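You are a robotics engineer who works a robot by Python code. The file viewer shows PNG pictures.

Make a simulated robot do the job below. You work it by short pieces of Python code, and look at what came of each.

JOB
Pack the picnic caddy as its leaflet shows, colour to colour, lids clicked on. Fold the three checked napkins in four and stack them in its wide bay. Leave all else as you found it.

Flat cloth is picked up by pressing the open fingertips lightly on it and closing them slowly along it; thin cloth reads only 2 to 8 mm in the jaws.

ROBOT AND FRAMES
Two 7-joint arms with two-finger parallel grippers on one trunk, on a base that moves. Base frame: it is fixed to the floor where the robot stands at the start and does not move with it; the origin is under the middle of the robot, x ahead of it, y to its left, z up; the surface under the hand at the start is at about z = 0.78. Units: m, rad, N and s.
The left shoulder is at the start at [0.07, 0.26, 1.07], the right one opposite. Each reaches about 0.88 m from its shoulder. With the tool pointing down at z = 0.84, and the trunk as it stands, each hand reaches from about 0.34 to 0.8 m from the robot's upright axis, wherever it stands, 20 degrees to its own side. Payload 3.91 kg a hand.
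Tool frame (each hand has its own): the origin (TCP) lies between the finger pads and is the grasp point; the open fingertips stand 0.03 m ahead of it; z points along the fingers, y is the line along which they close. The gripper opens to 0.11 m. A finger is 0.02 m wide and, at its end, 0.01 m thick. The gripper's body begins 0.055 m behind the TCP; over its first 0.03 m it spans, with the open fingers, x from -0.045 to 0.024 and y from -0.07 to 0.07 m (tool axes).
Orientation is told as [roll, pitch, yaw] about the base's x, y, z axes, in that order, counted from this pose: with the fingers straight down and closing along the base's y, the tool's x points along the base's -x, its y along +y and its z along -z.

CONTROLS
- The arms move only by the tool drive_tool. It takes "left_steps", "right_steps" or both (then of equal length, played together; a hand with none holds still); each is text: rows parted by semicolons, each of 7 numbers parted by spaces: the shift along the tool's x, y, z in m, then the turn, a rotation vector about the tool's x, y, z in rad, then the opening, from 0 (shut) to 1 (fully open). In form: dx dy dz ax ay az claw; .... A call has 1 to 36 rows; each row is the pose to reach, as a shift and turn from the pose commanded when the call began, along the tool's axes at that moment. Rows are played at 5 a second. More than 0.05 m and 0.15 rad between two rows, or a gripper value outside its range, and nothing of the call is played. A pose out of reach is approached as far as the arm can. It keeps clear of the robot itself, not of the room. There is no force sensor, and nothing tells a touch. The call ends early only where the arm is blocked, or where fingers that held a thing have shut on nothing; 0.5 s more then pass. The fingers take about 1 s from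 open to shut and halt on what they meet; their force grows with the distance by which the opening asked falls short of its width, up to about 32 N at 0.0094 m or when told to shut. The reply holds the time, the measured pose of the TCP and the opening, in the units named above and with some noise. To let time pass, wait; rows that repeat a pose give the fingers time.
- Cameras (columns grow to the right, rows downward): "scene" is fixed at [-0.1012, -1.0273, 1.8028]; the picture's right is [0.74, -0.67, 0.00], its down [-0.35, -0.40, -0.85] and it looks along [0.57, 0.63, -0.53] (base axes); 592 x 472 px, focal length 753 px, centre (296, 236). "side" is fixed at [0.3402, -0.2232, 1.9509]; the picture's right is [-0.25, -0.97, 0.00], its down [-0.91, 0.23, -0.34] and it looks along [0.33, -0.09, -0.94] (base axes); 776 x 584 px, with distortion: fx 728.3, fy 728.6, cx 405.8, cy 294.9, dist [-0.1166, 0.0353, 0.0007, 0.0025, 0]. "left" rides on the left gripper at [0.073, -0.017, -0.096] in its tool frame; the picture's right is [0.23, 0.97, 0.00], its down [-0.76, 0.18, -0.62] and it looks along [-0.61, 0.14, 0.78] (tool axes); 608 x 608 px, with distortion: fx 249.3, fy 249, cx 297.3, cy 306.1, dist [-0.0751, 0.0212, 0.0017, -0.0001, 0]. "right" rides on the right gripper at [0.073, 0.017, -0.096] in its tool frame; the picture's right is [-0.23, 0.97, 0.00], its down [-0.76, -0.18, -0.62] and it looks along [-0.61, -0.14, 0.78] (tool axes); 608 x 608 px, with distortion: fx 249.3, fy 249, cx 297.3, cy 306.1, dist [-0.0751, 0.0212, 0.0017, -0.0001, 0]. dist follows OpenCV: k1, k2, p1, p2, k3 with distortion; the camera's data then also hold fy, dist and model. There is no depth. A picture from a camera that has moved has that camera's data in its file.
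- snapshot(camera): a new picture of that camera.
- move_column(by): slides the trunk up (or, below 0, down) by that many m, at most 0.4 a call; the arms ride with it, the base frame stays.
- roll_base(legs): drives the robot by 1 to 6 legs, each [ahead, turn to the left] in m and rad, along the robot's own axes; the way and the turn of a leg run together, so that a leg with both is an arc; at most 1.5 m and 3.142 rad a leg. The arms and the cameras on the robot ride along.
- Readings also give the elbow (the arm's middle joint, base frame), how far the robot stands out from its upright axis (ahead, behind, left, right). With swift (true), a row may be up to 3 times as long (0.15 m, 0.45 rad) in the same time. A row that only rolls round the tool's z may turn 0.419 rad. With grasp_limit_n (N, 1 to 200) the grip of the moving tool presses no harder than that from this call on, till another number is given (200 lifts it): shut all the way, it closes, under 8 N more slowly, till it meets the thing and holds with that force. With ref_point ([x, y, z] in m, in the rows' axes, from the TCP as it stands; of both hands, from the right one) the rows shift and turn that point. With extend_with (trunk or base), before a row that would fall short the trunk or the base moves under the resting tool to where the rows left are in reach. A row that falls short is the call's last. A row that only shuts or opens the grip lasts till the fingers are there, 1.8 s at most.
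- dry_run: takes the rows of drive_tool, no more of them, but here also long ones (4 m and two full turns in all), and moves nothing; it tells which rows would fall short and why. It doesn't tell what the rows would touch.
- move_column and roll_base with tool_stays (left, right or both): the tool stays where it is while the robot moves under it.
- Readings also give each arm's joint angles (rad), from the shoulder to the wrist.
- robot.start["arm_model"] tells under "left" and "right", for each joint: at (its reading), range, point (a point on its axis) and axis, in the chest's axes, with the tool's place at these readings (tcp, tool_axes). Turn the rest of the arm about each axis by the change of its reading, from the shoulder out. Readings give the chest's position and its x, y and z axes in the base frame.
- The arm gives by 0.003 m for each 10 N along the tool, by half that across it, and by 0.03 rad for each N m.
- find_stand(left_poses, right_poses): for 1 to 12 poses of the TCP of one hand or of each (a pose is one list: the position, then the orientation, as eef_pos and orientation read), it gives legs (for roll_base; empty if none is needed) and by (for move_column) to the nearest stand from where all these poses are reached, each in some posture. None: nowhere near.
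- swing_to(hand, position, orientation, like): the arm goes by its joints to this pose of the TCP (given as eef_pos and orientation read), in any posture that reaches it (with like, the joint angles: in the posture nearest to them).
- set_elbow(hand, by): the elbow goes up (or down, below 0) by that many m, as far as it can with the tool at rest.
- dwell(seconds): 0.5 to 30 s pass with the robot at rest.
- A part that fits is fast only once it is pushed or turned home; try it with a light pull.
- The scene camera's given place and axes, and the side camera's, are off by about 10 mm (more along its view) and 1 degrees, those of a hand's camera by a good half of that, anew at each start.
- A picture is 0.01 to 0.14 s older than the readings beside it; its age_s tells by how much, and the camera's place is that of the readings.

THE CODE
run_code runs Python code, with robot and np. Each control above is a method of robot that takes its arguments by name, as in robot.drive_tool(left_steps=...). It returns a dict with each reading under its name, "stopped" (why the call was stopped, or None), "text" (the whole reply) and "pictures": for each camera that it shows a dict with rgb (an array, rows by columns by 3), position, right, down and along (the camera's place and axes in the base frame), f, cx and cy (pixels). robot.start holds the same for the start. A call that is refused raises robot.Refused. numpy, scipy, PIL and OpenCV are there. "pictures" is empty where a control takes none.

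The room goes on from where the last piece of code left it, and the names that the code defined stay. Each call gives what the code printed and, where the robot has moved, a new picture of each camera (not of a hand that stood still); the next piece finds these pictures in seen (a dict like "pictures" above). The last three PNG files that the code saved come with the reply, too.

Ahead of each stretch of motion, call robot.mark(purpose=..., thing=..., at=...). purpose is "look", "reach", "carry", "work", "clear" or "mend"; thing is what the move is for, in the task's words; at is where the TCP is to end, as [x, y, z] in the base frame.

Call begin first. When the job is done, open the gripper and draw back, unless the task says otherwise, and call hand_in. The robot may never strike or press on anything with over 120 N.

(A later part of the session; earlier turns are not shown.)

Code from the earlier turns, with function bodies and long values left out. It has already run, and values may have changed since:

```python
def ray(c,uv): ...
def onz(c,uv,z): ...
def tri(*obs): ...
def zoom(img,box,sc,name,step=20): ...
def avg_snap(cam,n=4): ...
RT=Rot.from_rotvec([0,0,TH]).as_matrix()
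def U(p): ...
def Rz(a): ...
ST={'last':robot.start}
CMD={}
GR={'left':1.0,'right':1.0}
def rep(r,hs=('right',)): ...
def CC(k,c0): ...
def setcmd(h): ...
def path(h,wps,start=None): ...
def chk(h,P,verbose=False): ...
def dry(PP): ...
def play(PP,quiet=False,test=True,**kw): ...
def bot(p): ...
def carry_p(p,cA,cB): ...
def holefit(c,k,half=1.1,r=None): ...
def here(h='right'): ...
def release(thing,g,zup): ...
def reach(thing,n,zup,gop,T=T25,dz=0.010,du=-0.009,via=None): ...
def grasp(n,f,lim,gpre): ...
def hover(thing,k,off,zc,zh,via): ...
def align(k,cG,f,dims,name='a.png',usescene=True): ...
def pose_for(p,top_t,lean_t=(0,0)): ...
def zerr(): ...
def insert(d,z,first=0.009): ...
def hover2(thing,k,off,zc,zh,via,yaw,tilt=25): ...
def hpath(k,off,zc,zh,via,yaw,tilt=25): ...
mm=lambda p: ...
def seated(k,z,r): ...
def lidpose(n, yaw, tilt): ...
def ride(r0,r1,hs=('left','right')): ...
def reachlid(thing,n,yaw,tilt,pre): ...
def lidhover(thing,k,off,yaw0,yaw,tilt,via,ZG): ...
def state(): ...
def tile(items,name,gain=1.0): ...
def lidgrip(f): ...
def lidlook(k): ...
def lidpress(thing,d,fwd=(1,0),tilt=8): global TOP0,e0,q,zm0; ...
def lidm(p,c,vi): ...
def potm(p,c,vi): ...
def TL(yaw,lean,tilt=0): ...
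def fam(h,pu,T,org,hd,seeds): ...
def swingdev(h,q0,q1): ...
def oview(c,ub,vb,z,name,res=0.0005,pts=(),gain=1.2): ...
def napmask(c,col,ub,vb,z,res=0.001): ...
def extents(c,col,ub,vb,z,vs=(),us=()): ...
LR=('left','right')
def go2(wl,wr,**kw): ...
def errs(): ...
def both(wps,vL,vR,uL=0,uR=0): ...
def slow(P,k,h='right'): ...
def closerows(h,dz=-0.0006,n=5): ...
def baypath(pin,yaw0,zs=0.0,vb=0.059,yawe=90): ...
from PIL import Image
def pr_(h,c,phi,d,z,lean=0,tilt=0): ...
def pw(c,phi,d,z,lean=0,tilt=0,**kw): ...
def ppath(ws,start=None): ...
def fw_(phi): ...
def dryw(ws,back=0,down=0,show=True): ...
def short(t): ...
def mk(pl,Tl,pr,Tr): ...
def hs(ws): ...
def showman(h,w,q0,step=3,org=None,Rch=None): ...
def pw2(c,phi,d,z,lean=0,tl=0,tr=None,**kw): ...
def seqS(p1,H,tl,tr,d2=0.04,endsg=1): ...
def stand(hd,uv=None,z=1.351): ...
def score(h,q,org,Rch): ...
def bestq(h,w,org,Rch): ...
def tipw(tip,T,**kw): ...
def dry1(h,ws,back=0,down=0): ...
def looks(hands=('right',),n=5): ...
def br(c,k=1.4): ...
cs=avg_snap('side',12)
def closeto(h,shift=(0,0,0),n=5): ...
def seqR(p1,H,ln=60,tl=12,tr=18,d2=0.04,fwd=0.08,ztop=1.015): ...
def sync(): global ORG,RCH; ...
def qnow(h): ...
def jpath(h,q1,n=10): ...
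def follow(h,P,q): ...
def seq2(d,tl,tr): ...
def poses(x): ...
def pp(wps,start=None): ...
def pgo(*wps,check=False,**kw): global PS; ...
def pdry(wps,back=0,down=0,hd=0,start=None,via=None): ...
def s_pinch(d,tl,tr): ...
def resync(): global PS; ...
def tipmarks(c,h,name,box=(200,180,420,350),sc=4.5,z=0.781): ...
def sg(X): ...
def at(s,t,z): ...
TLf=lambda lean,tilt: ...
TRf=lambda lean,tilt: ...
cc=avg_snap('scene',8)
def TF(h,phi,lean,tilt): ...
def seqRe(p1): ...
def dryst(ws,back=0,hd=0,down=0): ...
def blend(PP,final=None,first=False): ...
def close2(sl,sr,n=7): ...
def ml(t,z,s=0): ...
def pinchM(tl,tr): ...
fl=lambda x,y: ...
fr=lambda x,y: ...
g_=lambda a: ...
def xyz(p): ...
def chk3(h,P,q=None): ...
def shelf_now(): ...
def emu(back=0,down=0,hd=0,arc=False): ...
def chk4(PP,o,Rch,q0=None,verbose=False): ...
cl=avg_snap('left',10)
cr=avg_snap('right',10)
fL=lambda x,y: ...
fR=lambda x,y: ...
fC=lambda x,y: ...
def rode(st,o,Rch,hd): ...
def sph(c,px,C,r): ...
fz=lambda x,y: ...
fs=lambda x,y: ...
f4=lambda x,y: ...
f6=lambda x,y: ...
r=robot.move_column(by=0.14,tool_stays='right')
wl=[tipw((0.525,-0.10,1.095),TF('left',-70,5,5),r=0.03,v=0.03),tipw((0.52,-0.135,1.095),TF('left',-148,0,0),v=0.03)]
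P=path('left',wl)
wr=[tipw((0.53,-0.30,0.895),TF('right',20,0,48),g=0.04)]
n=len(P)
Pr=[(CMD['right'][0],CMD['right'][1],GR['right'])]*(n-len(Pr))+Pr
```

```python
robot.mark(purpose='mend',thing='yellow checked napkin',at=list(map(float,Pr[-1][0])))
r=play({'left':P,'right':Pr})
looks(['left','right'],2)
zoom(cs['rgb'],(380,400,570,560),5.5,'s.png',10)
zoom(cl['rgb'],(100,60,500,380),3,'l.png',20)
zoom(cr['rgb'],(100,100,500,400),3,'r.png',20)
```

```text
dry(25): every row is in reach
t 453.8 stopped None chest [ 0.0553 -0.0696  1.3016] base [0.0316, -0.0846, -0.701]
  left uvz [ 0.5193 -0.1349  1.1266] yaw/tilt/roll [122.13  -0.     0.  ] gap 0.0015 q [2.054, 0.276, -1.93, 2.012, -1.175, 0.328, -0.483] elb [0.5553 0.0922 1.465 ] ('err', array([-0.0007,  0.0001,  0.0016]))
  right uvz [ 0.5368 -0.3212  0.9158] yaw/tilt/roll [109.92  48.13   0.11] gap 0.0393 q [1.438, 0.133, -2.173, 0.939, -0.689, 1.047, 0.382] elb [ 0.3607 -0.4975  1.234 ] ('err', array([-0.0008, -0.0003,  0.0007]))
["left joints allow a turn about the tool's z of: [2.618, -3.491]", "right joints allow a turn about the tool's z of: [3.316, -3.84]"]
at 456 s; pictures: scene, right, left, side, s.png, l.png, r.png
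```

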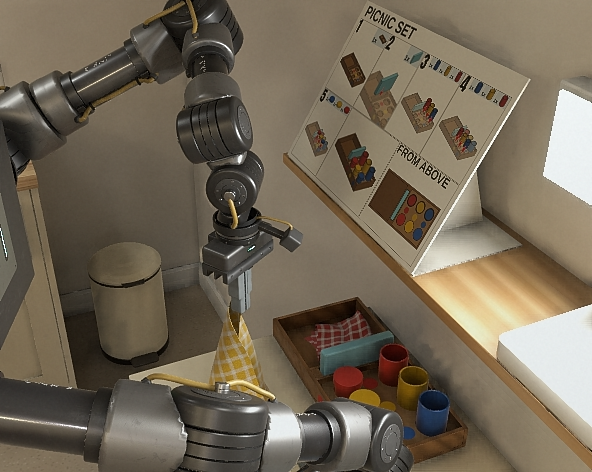

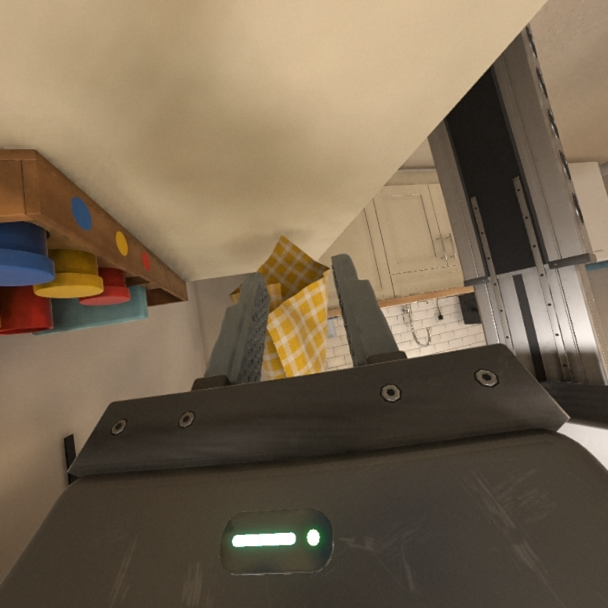

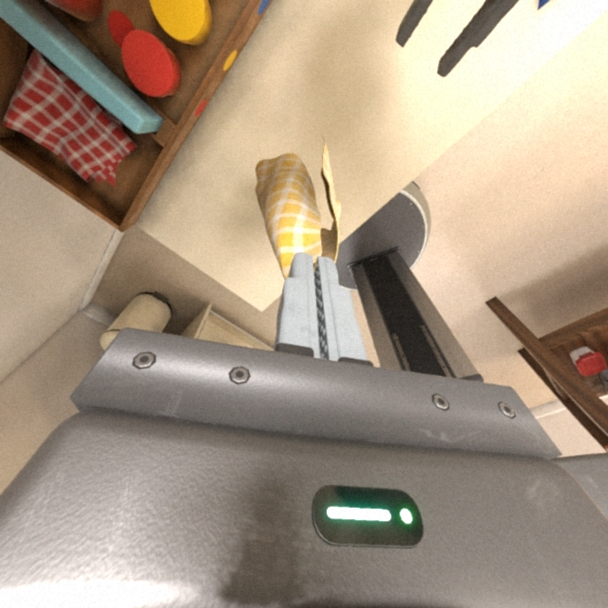

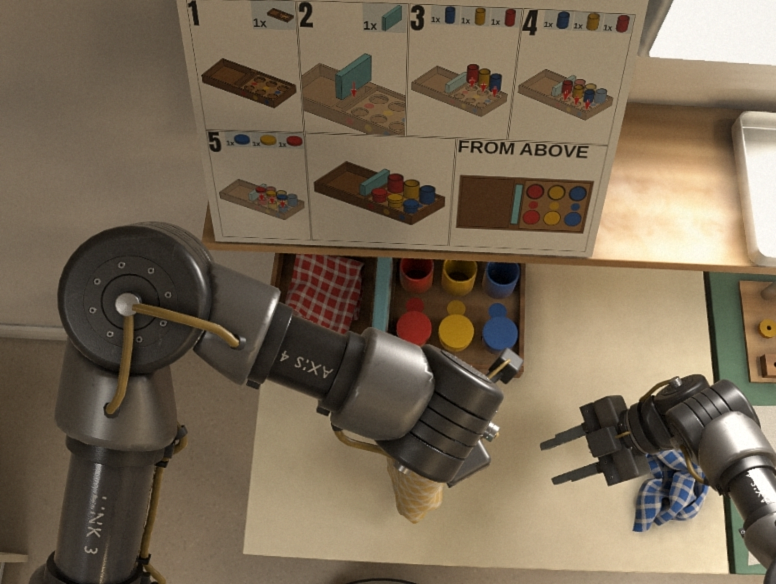

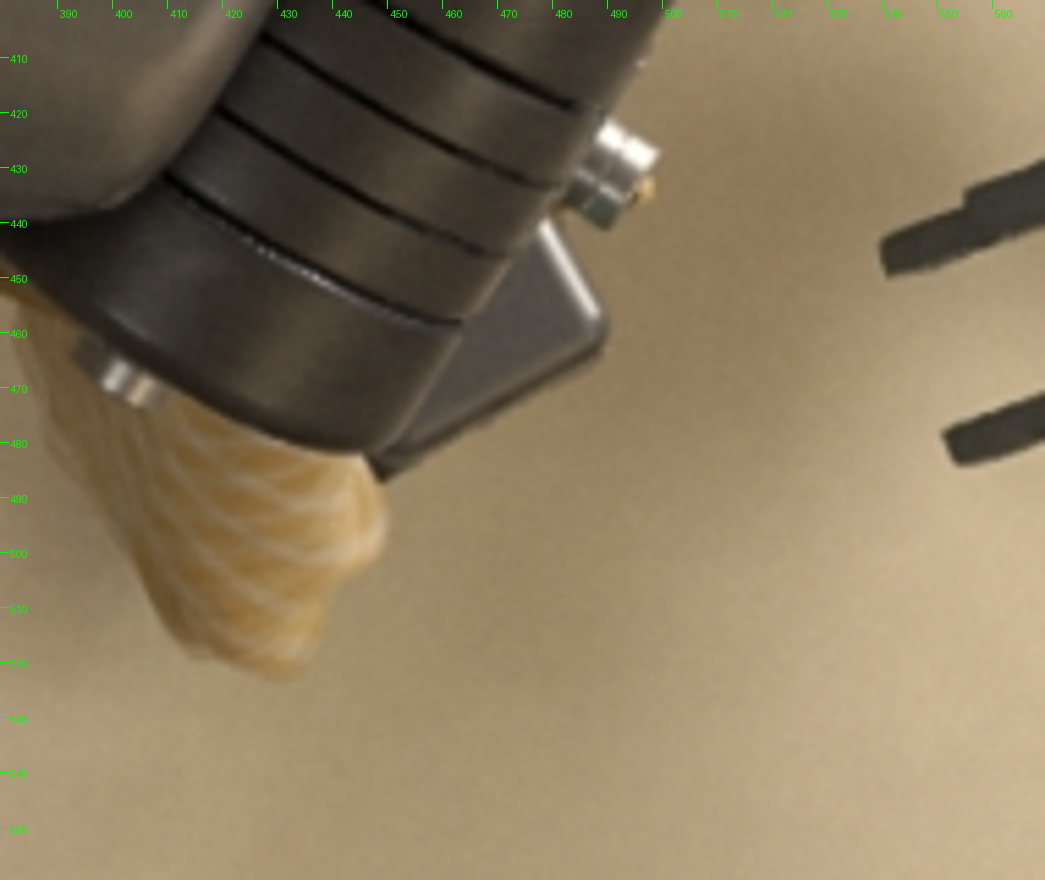

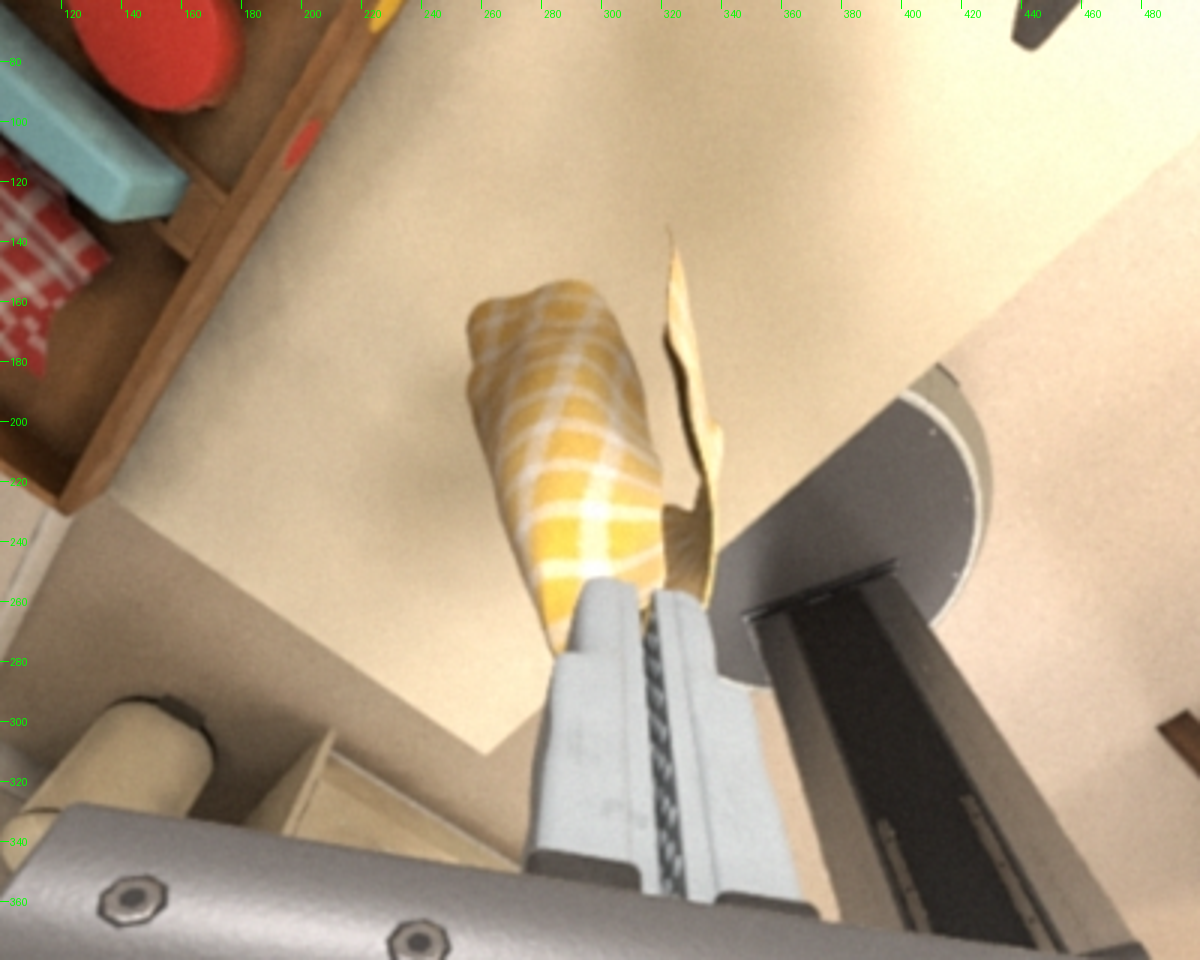

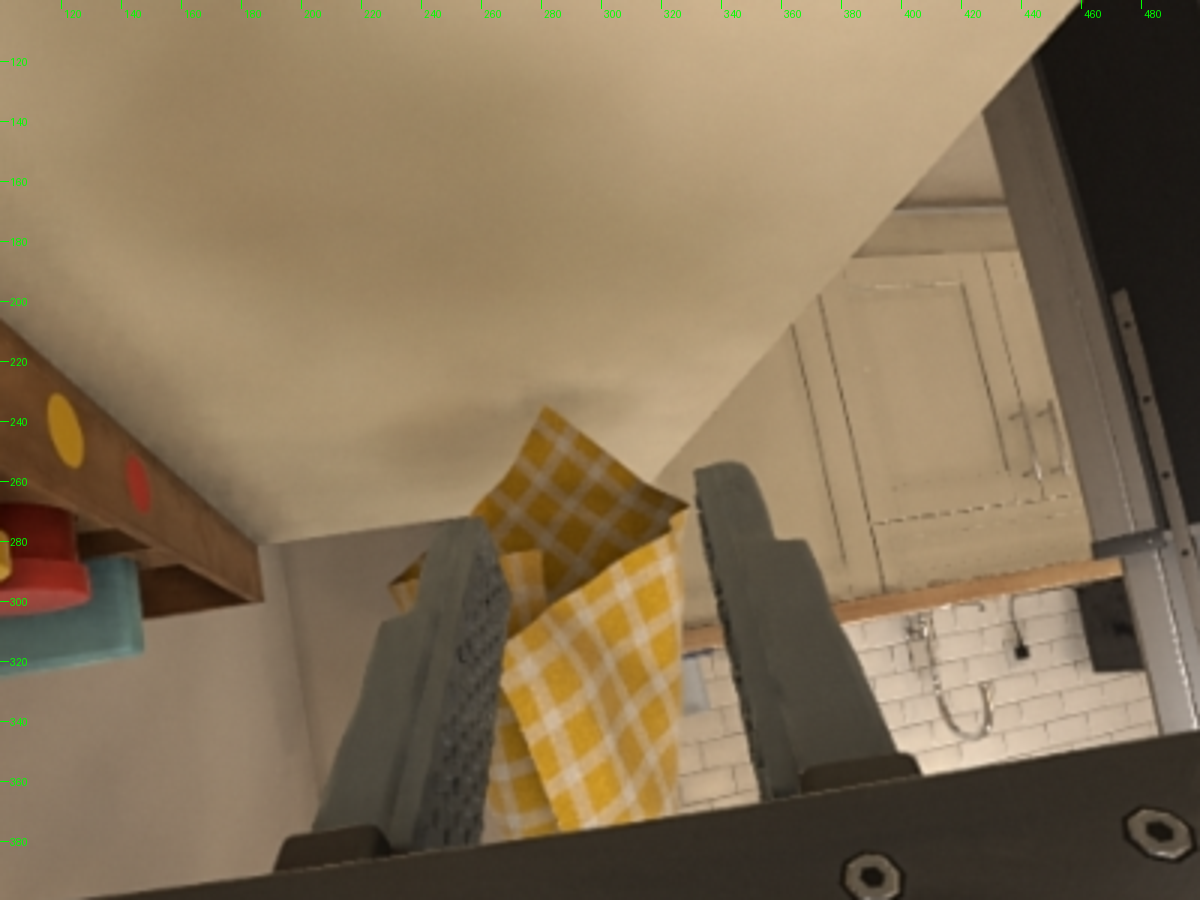

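```python
ims=[]
for i in range(4):
    a=robot.snapshot(camera='right')['pictures']['right']; b=robot.snapshot(camera='left')['pictures']['left']
    ims.append(np.hstack([np.array(Image.fromarray(a['rgb']).crop((220,220,350,380)).resize((390,480),Image.BICUBIC)),np.array(Image.fromarray(b['rgb']).crop((240,120,370,280)).resize((390,480),Image.BICUBIC))]))
Image.fromarray(np.vstack([np.hstack(ims[:2]),np.hstack(ims[2:])])).save('t.png')
cR=CC('right',a); cL=CC('left',b)
```

```text
at 456 s; pictures: t.png
```

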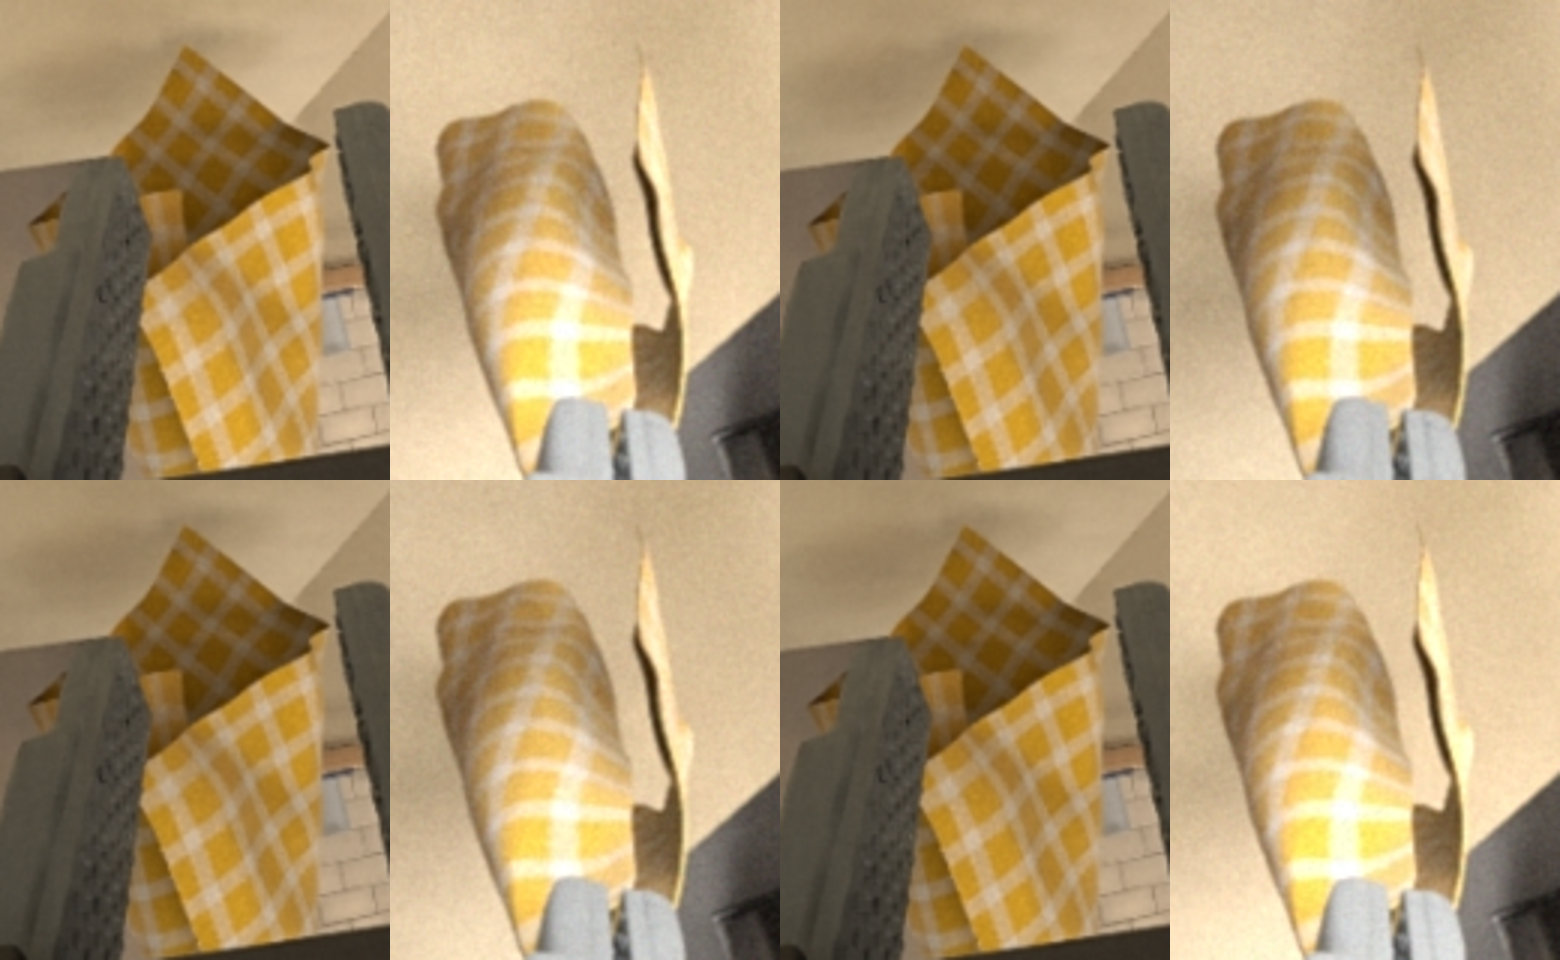

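```python
X,e=tri((cL,(322.4,135.3)),(cR,(262.4,318.7))); URc=U(X); print(URc,e)
def online(px,l0,l1):
    d0=ray(cL,l0)[0]; d1=ray(cL,l1)[0]; N=np.cross(d0,d1); o=np.array(cR['position']); d=ray(cR,px)[0]
    t=(np.array(cL['position'])-o)@N/(d@N); return U(o+t*d), RT.T@N/np.linalg.norm(N)
f3=lambda x,y:(x/3+220-.33,y/3+220-.33)
for nm,p in [('x11',(163,305)),('end edge 40',(205,238)),('end edge 80',(285,185)),('top edge',(165,375)),('top edge 2',(200,465))]:
    print(nm,*online(f3(*p),(322.4,135.3),(330,185)))
print('LL', [U(onz(cR,f3(180,190),z)) for z in (0.84,0.86)])
```

```text
[ 0.5473 -0.1849  0.9091] [0.0009, 0.0009]
x11 [ 0.5363 -0.1782  0.9134] [ 0.5327  0.8443 -0.0581]
end edge 40 [ 0.5153 -0.1665  0.8911] [ 0.5327  0.8443 -0.0581]
end edge 80 [ 0.4731 -0.1412  0.8713] [ 0.5327  0.8443 -0.0581]
top edge [ 0.5399 -0.1788  0.9375] [ 0.5327  0.8443 -0.0581]
top edge 2 [ 0.5325 -0.1718  0.9715] [ 0.5327  0.8443 -0.0581]
LL [array([0.494 , 0.0065, 0.84  ]), array([ 0.5113, -0.1025,  0.86  ])]
at 456 s; pictures: none, as the robot has not moved
```

```python
e1=np.array([-0.032,0.0184,-0.018]); e1/=np.linalg.norm(e1); e2=np.array([-0.012,0.010,0.06]); e2/=np.linalg.norm(e2)
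T=TF('right',50,0,50); tip=URc+0.023*e1+0.011*e2
w=[tipw(tip-0.05*T[:,2],T,g=0.03,r=0.02,v=0.03),tipw(tip,T,v=0.012)]
P=path('right',w); chk('right',P)
robot.mark(purpose='reach',thing='yellow checked napkin',at=list(map(float,P[-1][0])))
r=play({'right':P}); print(shelf_now())
looks(['left','right'],1)
zoom(cl['rgb'],(240,60,440,260),5,'l.png',20)
zoom(cr['rgb'],(200,200,400,380),5,'r.png',20)
```

```text
rows 9 bad [3, 4, 5, 6, 7, 8] margin 0.02 shelf 0.041 elbow z 1.22
dry(9): right hand would fall short: row 5, 6, 7, 8, 9 (row 5: joint 3 at its end (1 is at the shoulder); short by 0.022 m and 0.105 rad; the last pose is in reach with the trunk moved by -0.15 m; with extend_with the robot looks for a place from which the rows are in reach)
Traceback (most recent call last):
  File "code206", line 6, in <module>
    r=play({'right':P}); print(shelf_now())
  File "code25", line 3, in play
    if test and not dry(PP): raise RuntimeError('not in reach')
                             ^^^^^^^^^^^^^^^^^^^^^^^^^^^^^^^^^^
RuntimeError: not in reach
at 456 s; pictures: scene, side
```

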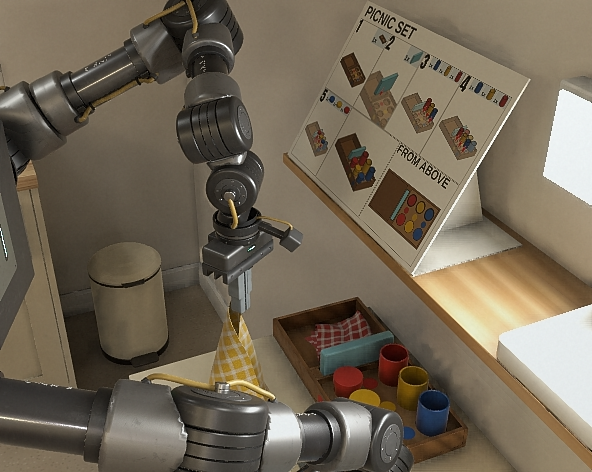

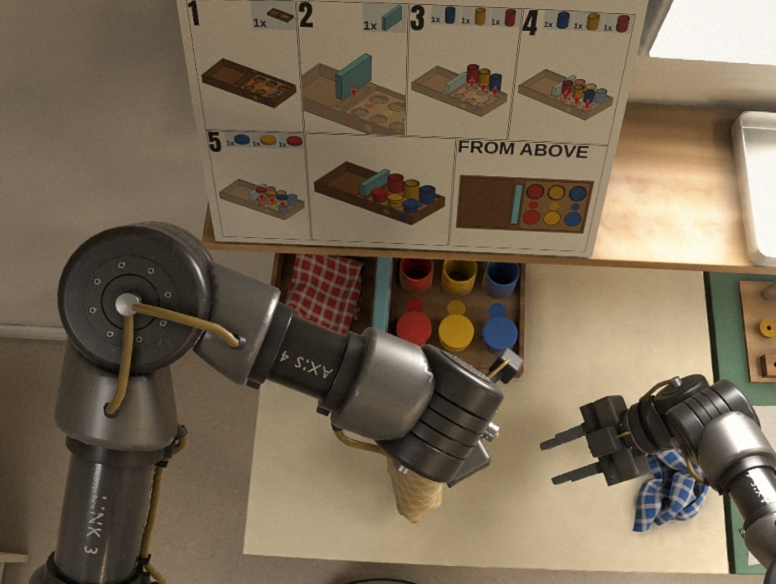

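```python
Rr=Rz(np.radians(-28)); L0=np.array([0.5193,-0.1349,0]); L1=np.array([0.515,-0.165,0])
URp=Rr@(URc-L0)+L1; e1=Rr@e1; e2=Rr@e2
T=TF('right',28,0,50); tip=URp+0.023*e1+0.011*e2
w=[tipw(tip-0.06*T[:,2],T,g=0.03,v=0.03)]
Pall=path('right',w+[tipw(tip,T,v=0.012)]); chk('right',Pall); print(dry({'right':Pall}))
PP={'left':path('left',[tipw((0.515,-0.165,1.095),TF('left',-176,0,0),v=0.008)]),'right':path('right',w)}
r=play(PP)
looks(['left','right'],2)
zoom(cl['rgb'],(240,40,440,260),5,'l.png',20)
zoom(cr['rgb'],(200,200,400,380),5,'r.png',20)
```

```text
rows 10 bad [] margin 0.40 shelf 0.077 elbow z 1.23
dry(10): every row is in reach
True
dry(5): every row is in reach
t 457.9 stopped None chest [ 0.0554 -0.0696  1.3018] base [0.0316, -0.0846, -0.701]
  left uvz [ 0.5149 -0.1645  1.1261] yaw/tilt/roll [94.05 -0.17  0.29] gap 0.0015 q [2.066, 0.195, -1.958, 1.941, -1.124, 0.356, -0.96] elb [0.5458 0.0637 1.471 ] ('err', array([-0.0001,  0.0005,  0.0011]))
  right uvz [ 0.5363 -0.2637  0.9688] yaw/tilt/roll [118.34  50.02  -0.29] gap 0.0313 q [1.525, 0.04, -2.155, 0.998, -0.73, 1.112, 0.389] elb [ 0.379  -0.4672  1.268 ] ('err', array([-0.0004, -0.0006,  0.0013]))
["left joints allow a turn about the tool's z of: [2.094, -4.014]", "right joints allow a turn about the tool's z of: [3.316, -4.014]"]
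at 460 s; pictures: scene, right, left, side, l.png, r.png
```

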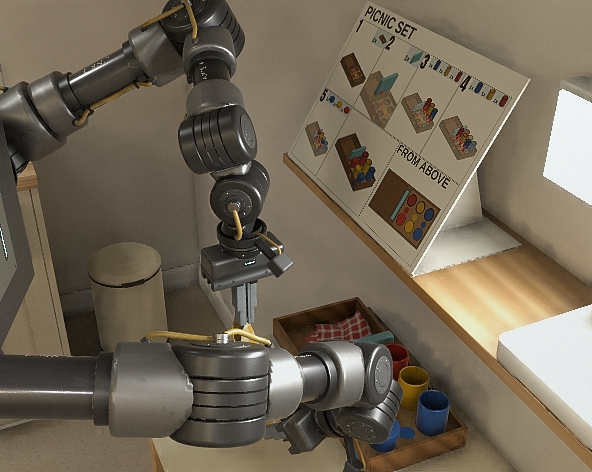

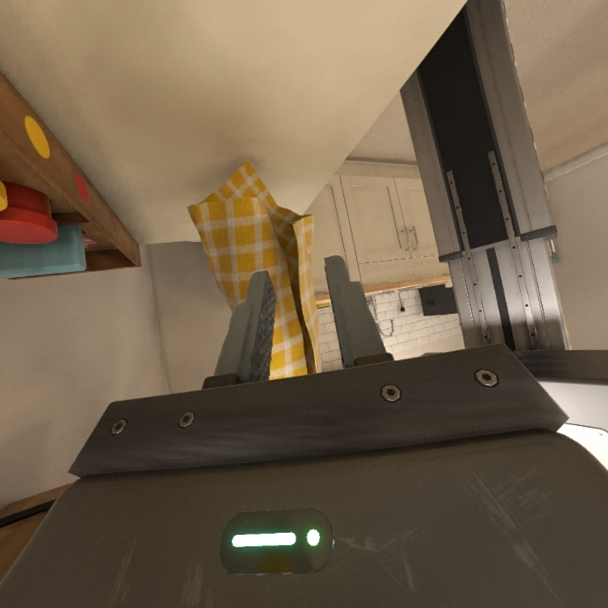

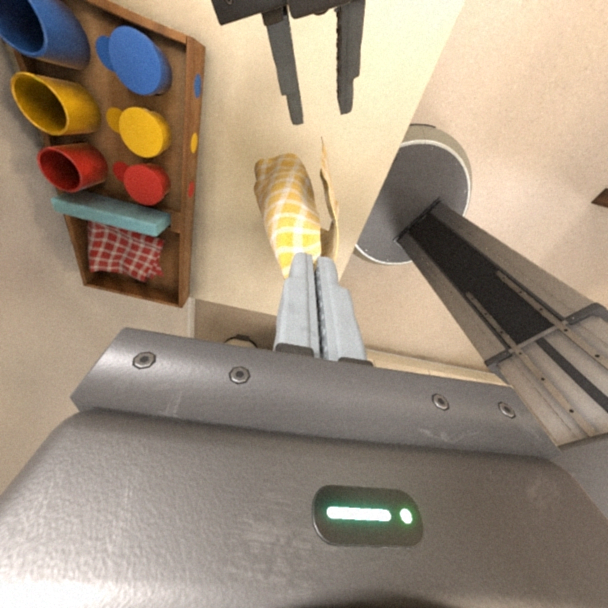

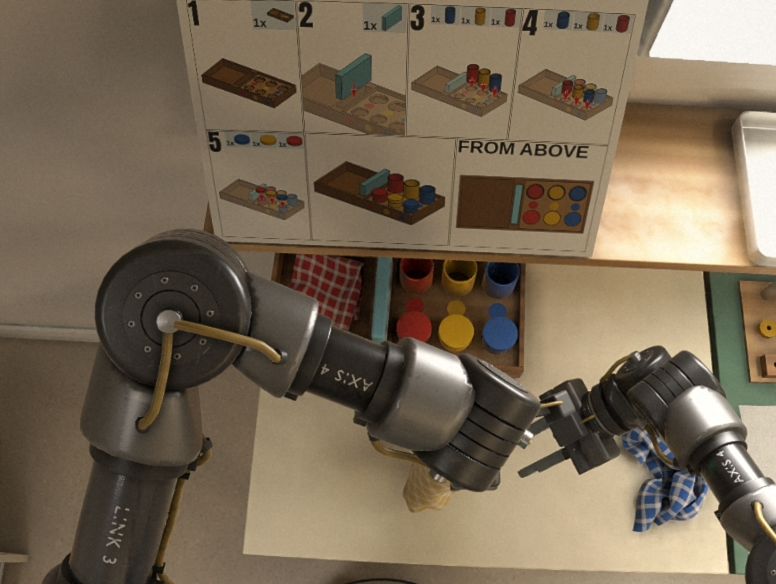

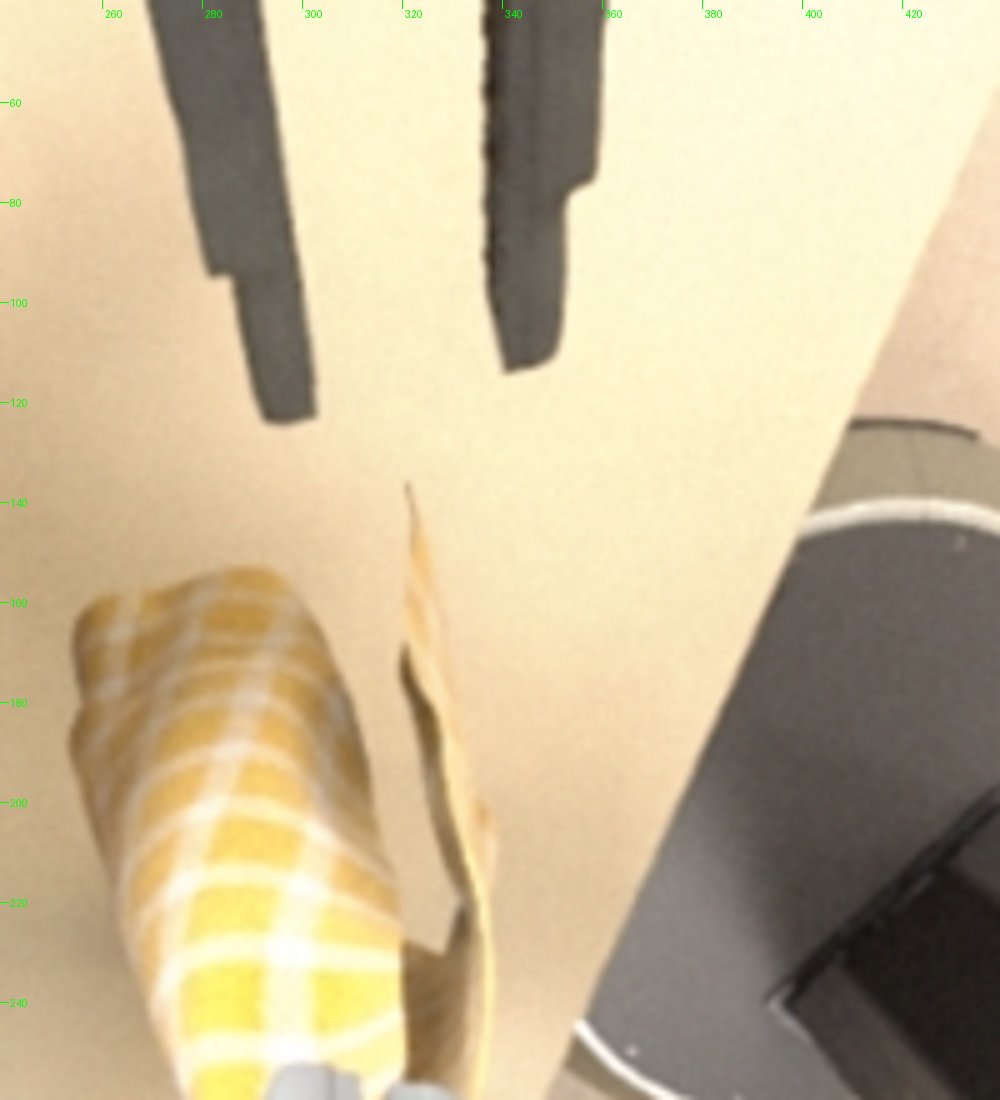

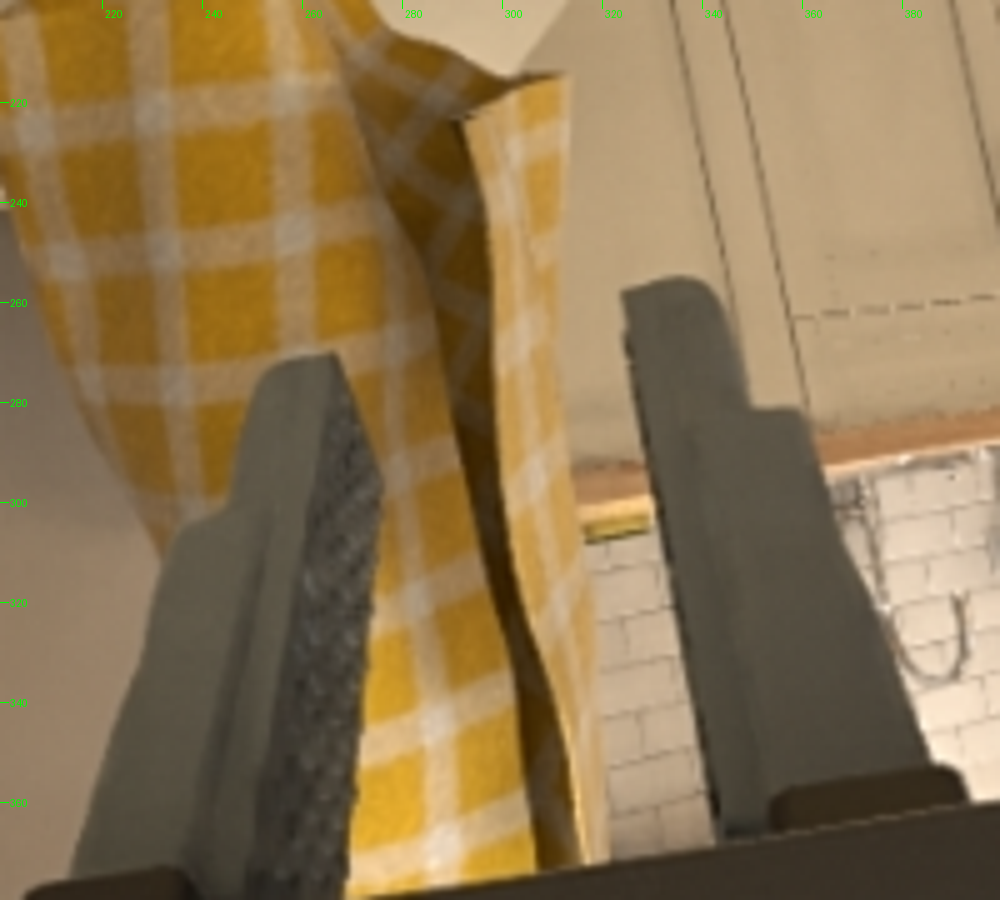

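```python
X,e=tri((cL,(320.6,135.6)),(cR,(291.8,223.5))); URc=U(X); print(URc,URp,e)
if max(e)<0.004 and np.linalg.norm(URc-URp)<0.015:
    tip=URc+0.023*e1+0.011*e2
    P=path('right',[tipw(tip,T,v=0.012,g=0.026)])
    r=play({'right':P})
    cr=avg_snap('right',1); zoom(cr['rgb'],(200,200,400,380),5,'r0.png',20)
    r=play({'right':closeto('right',(0,0,0),3)},test=False)
    looks(['left','right'],1)
    zoom(cl['rgb'],(240,40,440,260),5,'l.png',20)
    zoom(cr['rgb'],(200,200,400,380),5,'r.png',20)
```

```text
[ 0.5158 -0.2222  0.907 ] [ 0.5163 -0.2223  0.9091] [0.001, 0.001]
dry(6): every row is in reach
t 462.1 stopped None chest [ 0.0554 -0.0695  1.3018] base [0.0316, -0.0846, -0.701]
  right uvz [ 0.5141 -0.2228  0.9281] yaw/tilt/roll [118.23  50.08  -0.23] gap 0.0253 q [1.436, 0.024, -2.098, 1.056, -0.717, 0.967, 0.419] elb [ 0.3771 -0.4583  1.236 ] ('err', array([-0.0004, -0.0003,  0.0013]))
["right joints allow a turn about the tool's z of: [3.142, -4.014]"]
t 464.5 stopped None chest [ 0.0554 -0.0693  1.3018] base [0.0316, -0.0846, -0.701]
  right uvz [ 0.5147 -0.2226  0.9274] yaw/tilt/roll [118.23  50.08  -0.23] gap 0.0 q [1.435, 0.021, -2.101, 1.051, -0.716, 0.97, 0.417] elb [ 0.3781 -0.458   1.235 ] ('err', array([ 0.0001, -0.0001,  0.0006]))
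["right joints allow a turn about the tool's z of: [3.142, -4.014]"]
at 465 s; pictures: scene, right, side, r0.png, l.png, r.png
```

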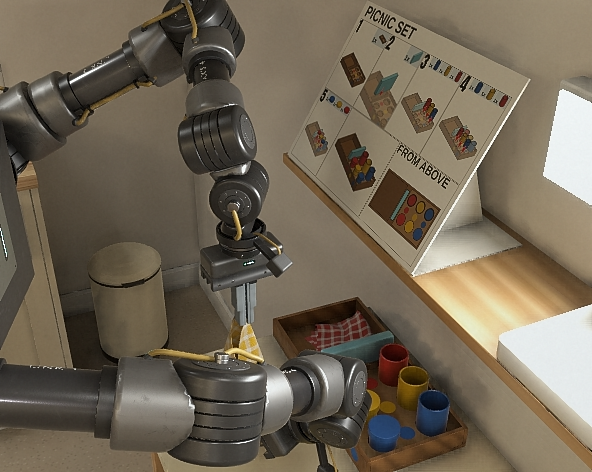

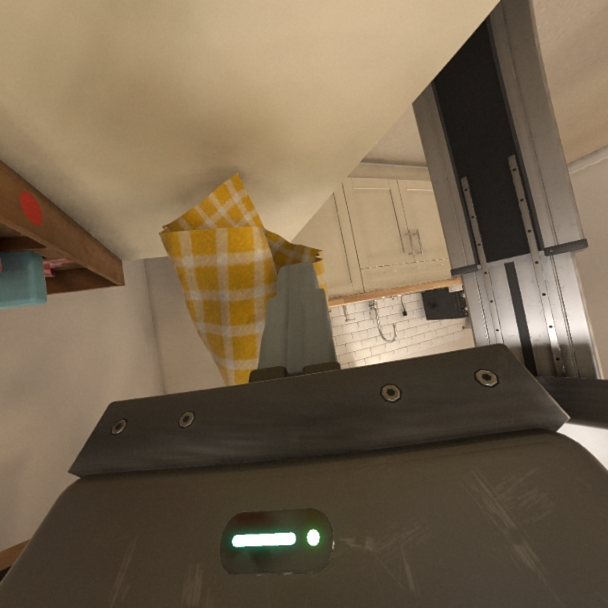

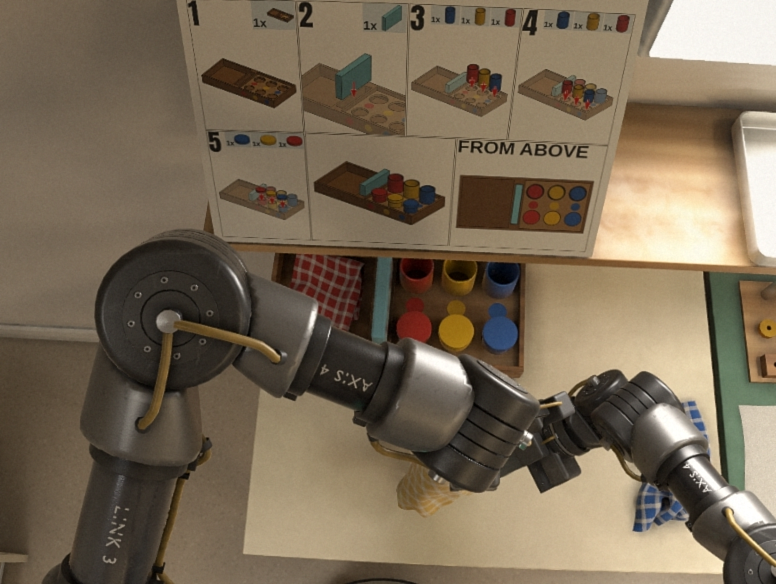

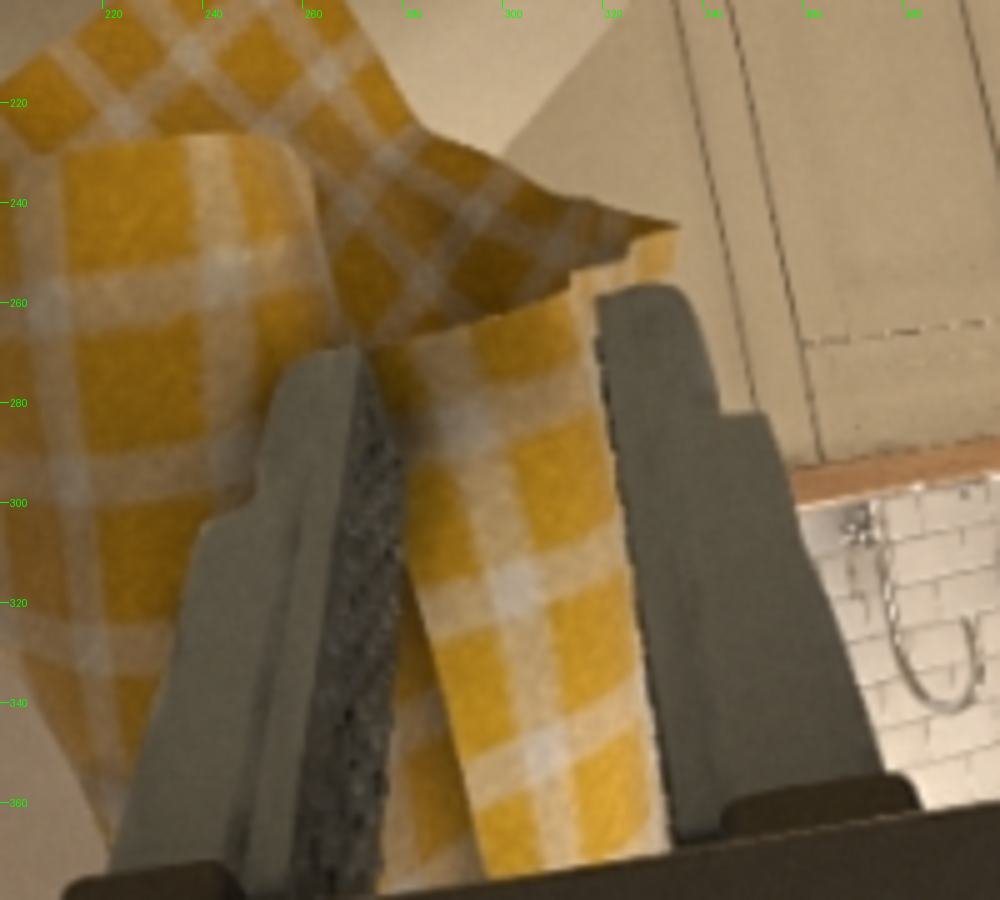

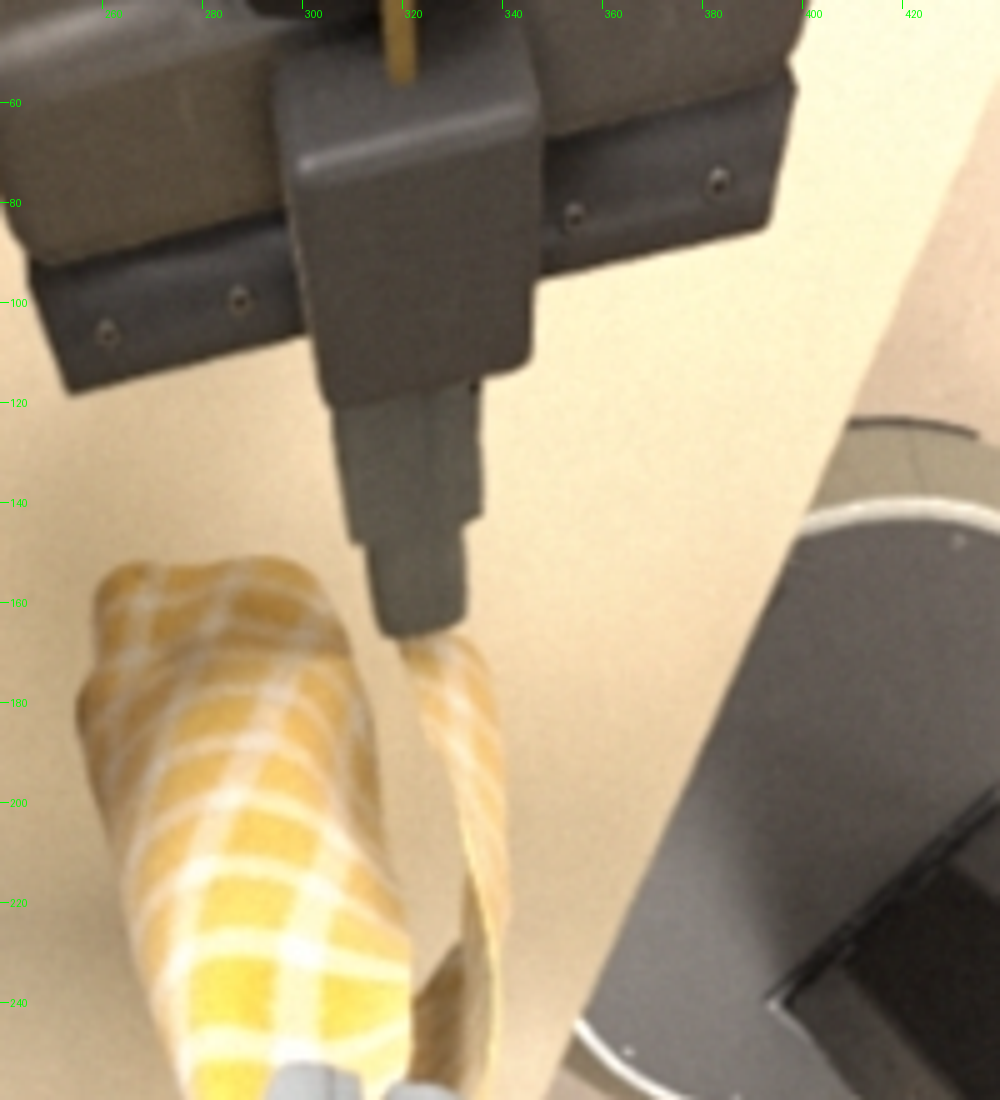

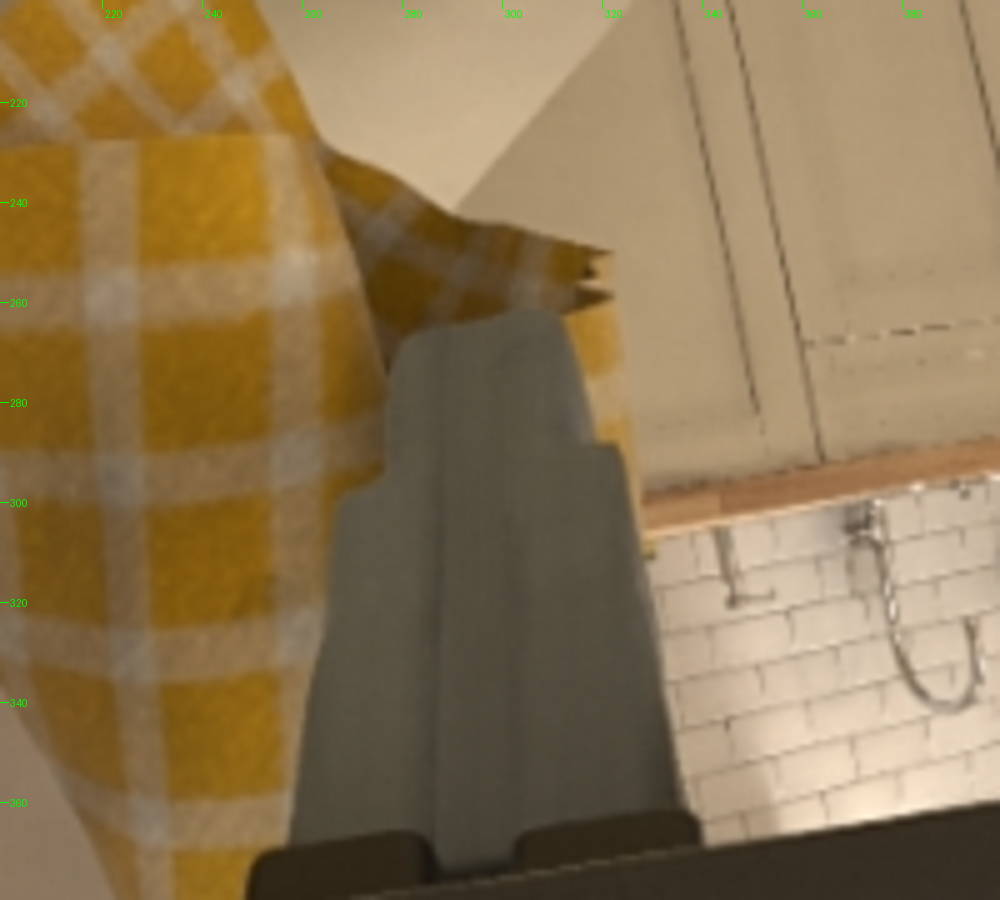

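```python
robot.mark(purpose='mend',thing='yellow checked napkin',at=list(map(float,CMD['right'][0])))
r=go2([tipw((0.515,-0.165,1.085),TF('left',-176,0,0),v=0.002)],[tipw(tip-0.045*T[:,2]+[0,0,-0.01],T,v=0.008,g=0.046)])
r=robot.dwell(seconds=1.5)
ims=[]
for i in range(2):
    a=robot.snapshot(camera='right')['pictures']['right']; b=robot.snapshot(camera='left')['pictures']['left']
    ims.append(np.hstack([np.array(Image.fromarray(a['rgb']).crop((230,190,360,330)).resize((520,560),Image.BICUBIC)),np.array(Image.fromarray(b['rgb']).crop((250,90,380,230)).resize((520,560),Image.BICUBIC))]))
Image.fromarray(np.vstack(ims)).save('t.png')
cR=CC('right',a); cL=CC('left',b)
```

```text
dry(6): every row is in reach
t 466.9 stopped None chest [ 0.0555 -0.0693  1.3018] base [0.0316, -0.0846, -0.701]
  left uvz [ 0.5148 -0.1648  1.1158] yaw/tilt/roll [94.11 -0.17  0.29] gap 0.0015 q [2.046, 0.19, -1.965, 1.941, -1.119, 0.332, -0.956] elb [0.549  0.0606 1.464 ] ('err', array([-0.0002,  0.0002,  0.0008]))
  right uvz [ 0.5306 -0.253   0.9469] yaw/tilt/roll [118.23  50.08  -0.23] gap 0.0456 q [1.482, 0.026, -2.149, 0.986, -0.726, 1.077, 0.382] elb [ 0.379  -0.4608  1.251 ] ('err', array([-0.0001, -0.0001,  0.0012]))
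["left joints allow a turn about the tool's z of: [2.094, -4.014]", "right joints allow a turn about the tool's z of: [3.316, -4.014]"]
at 469 s; pictures: scene, right, left, side, t.png
```

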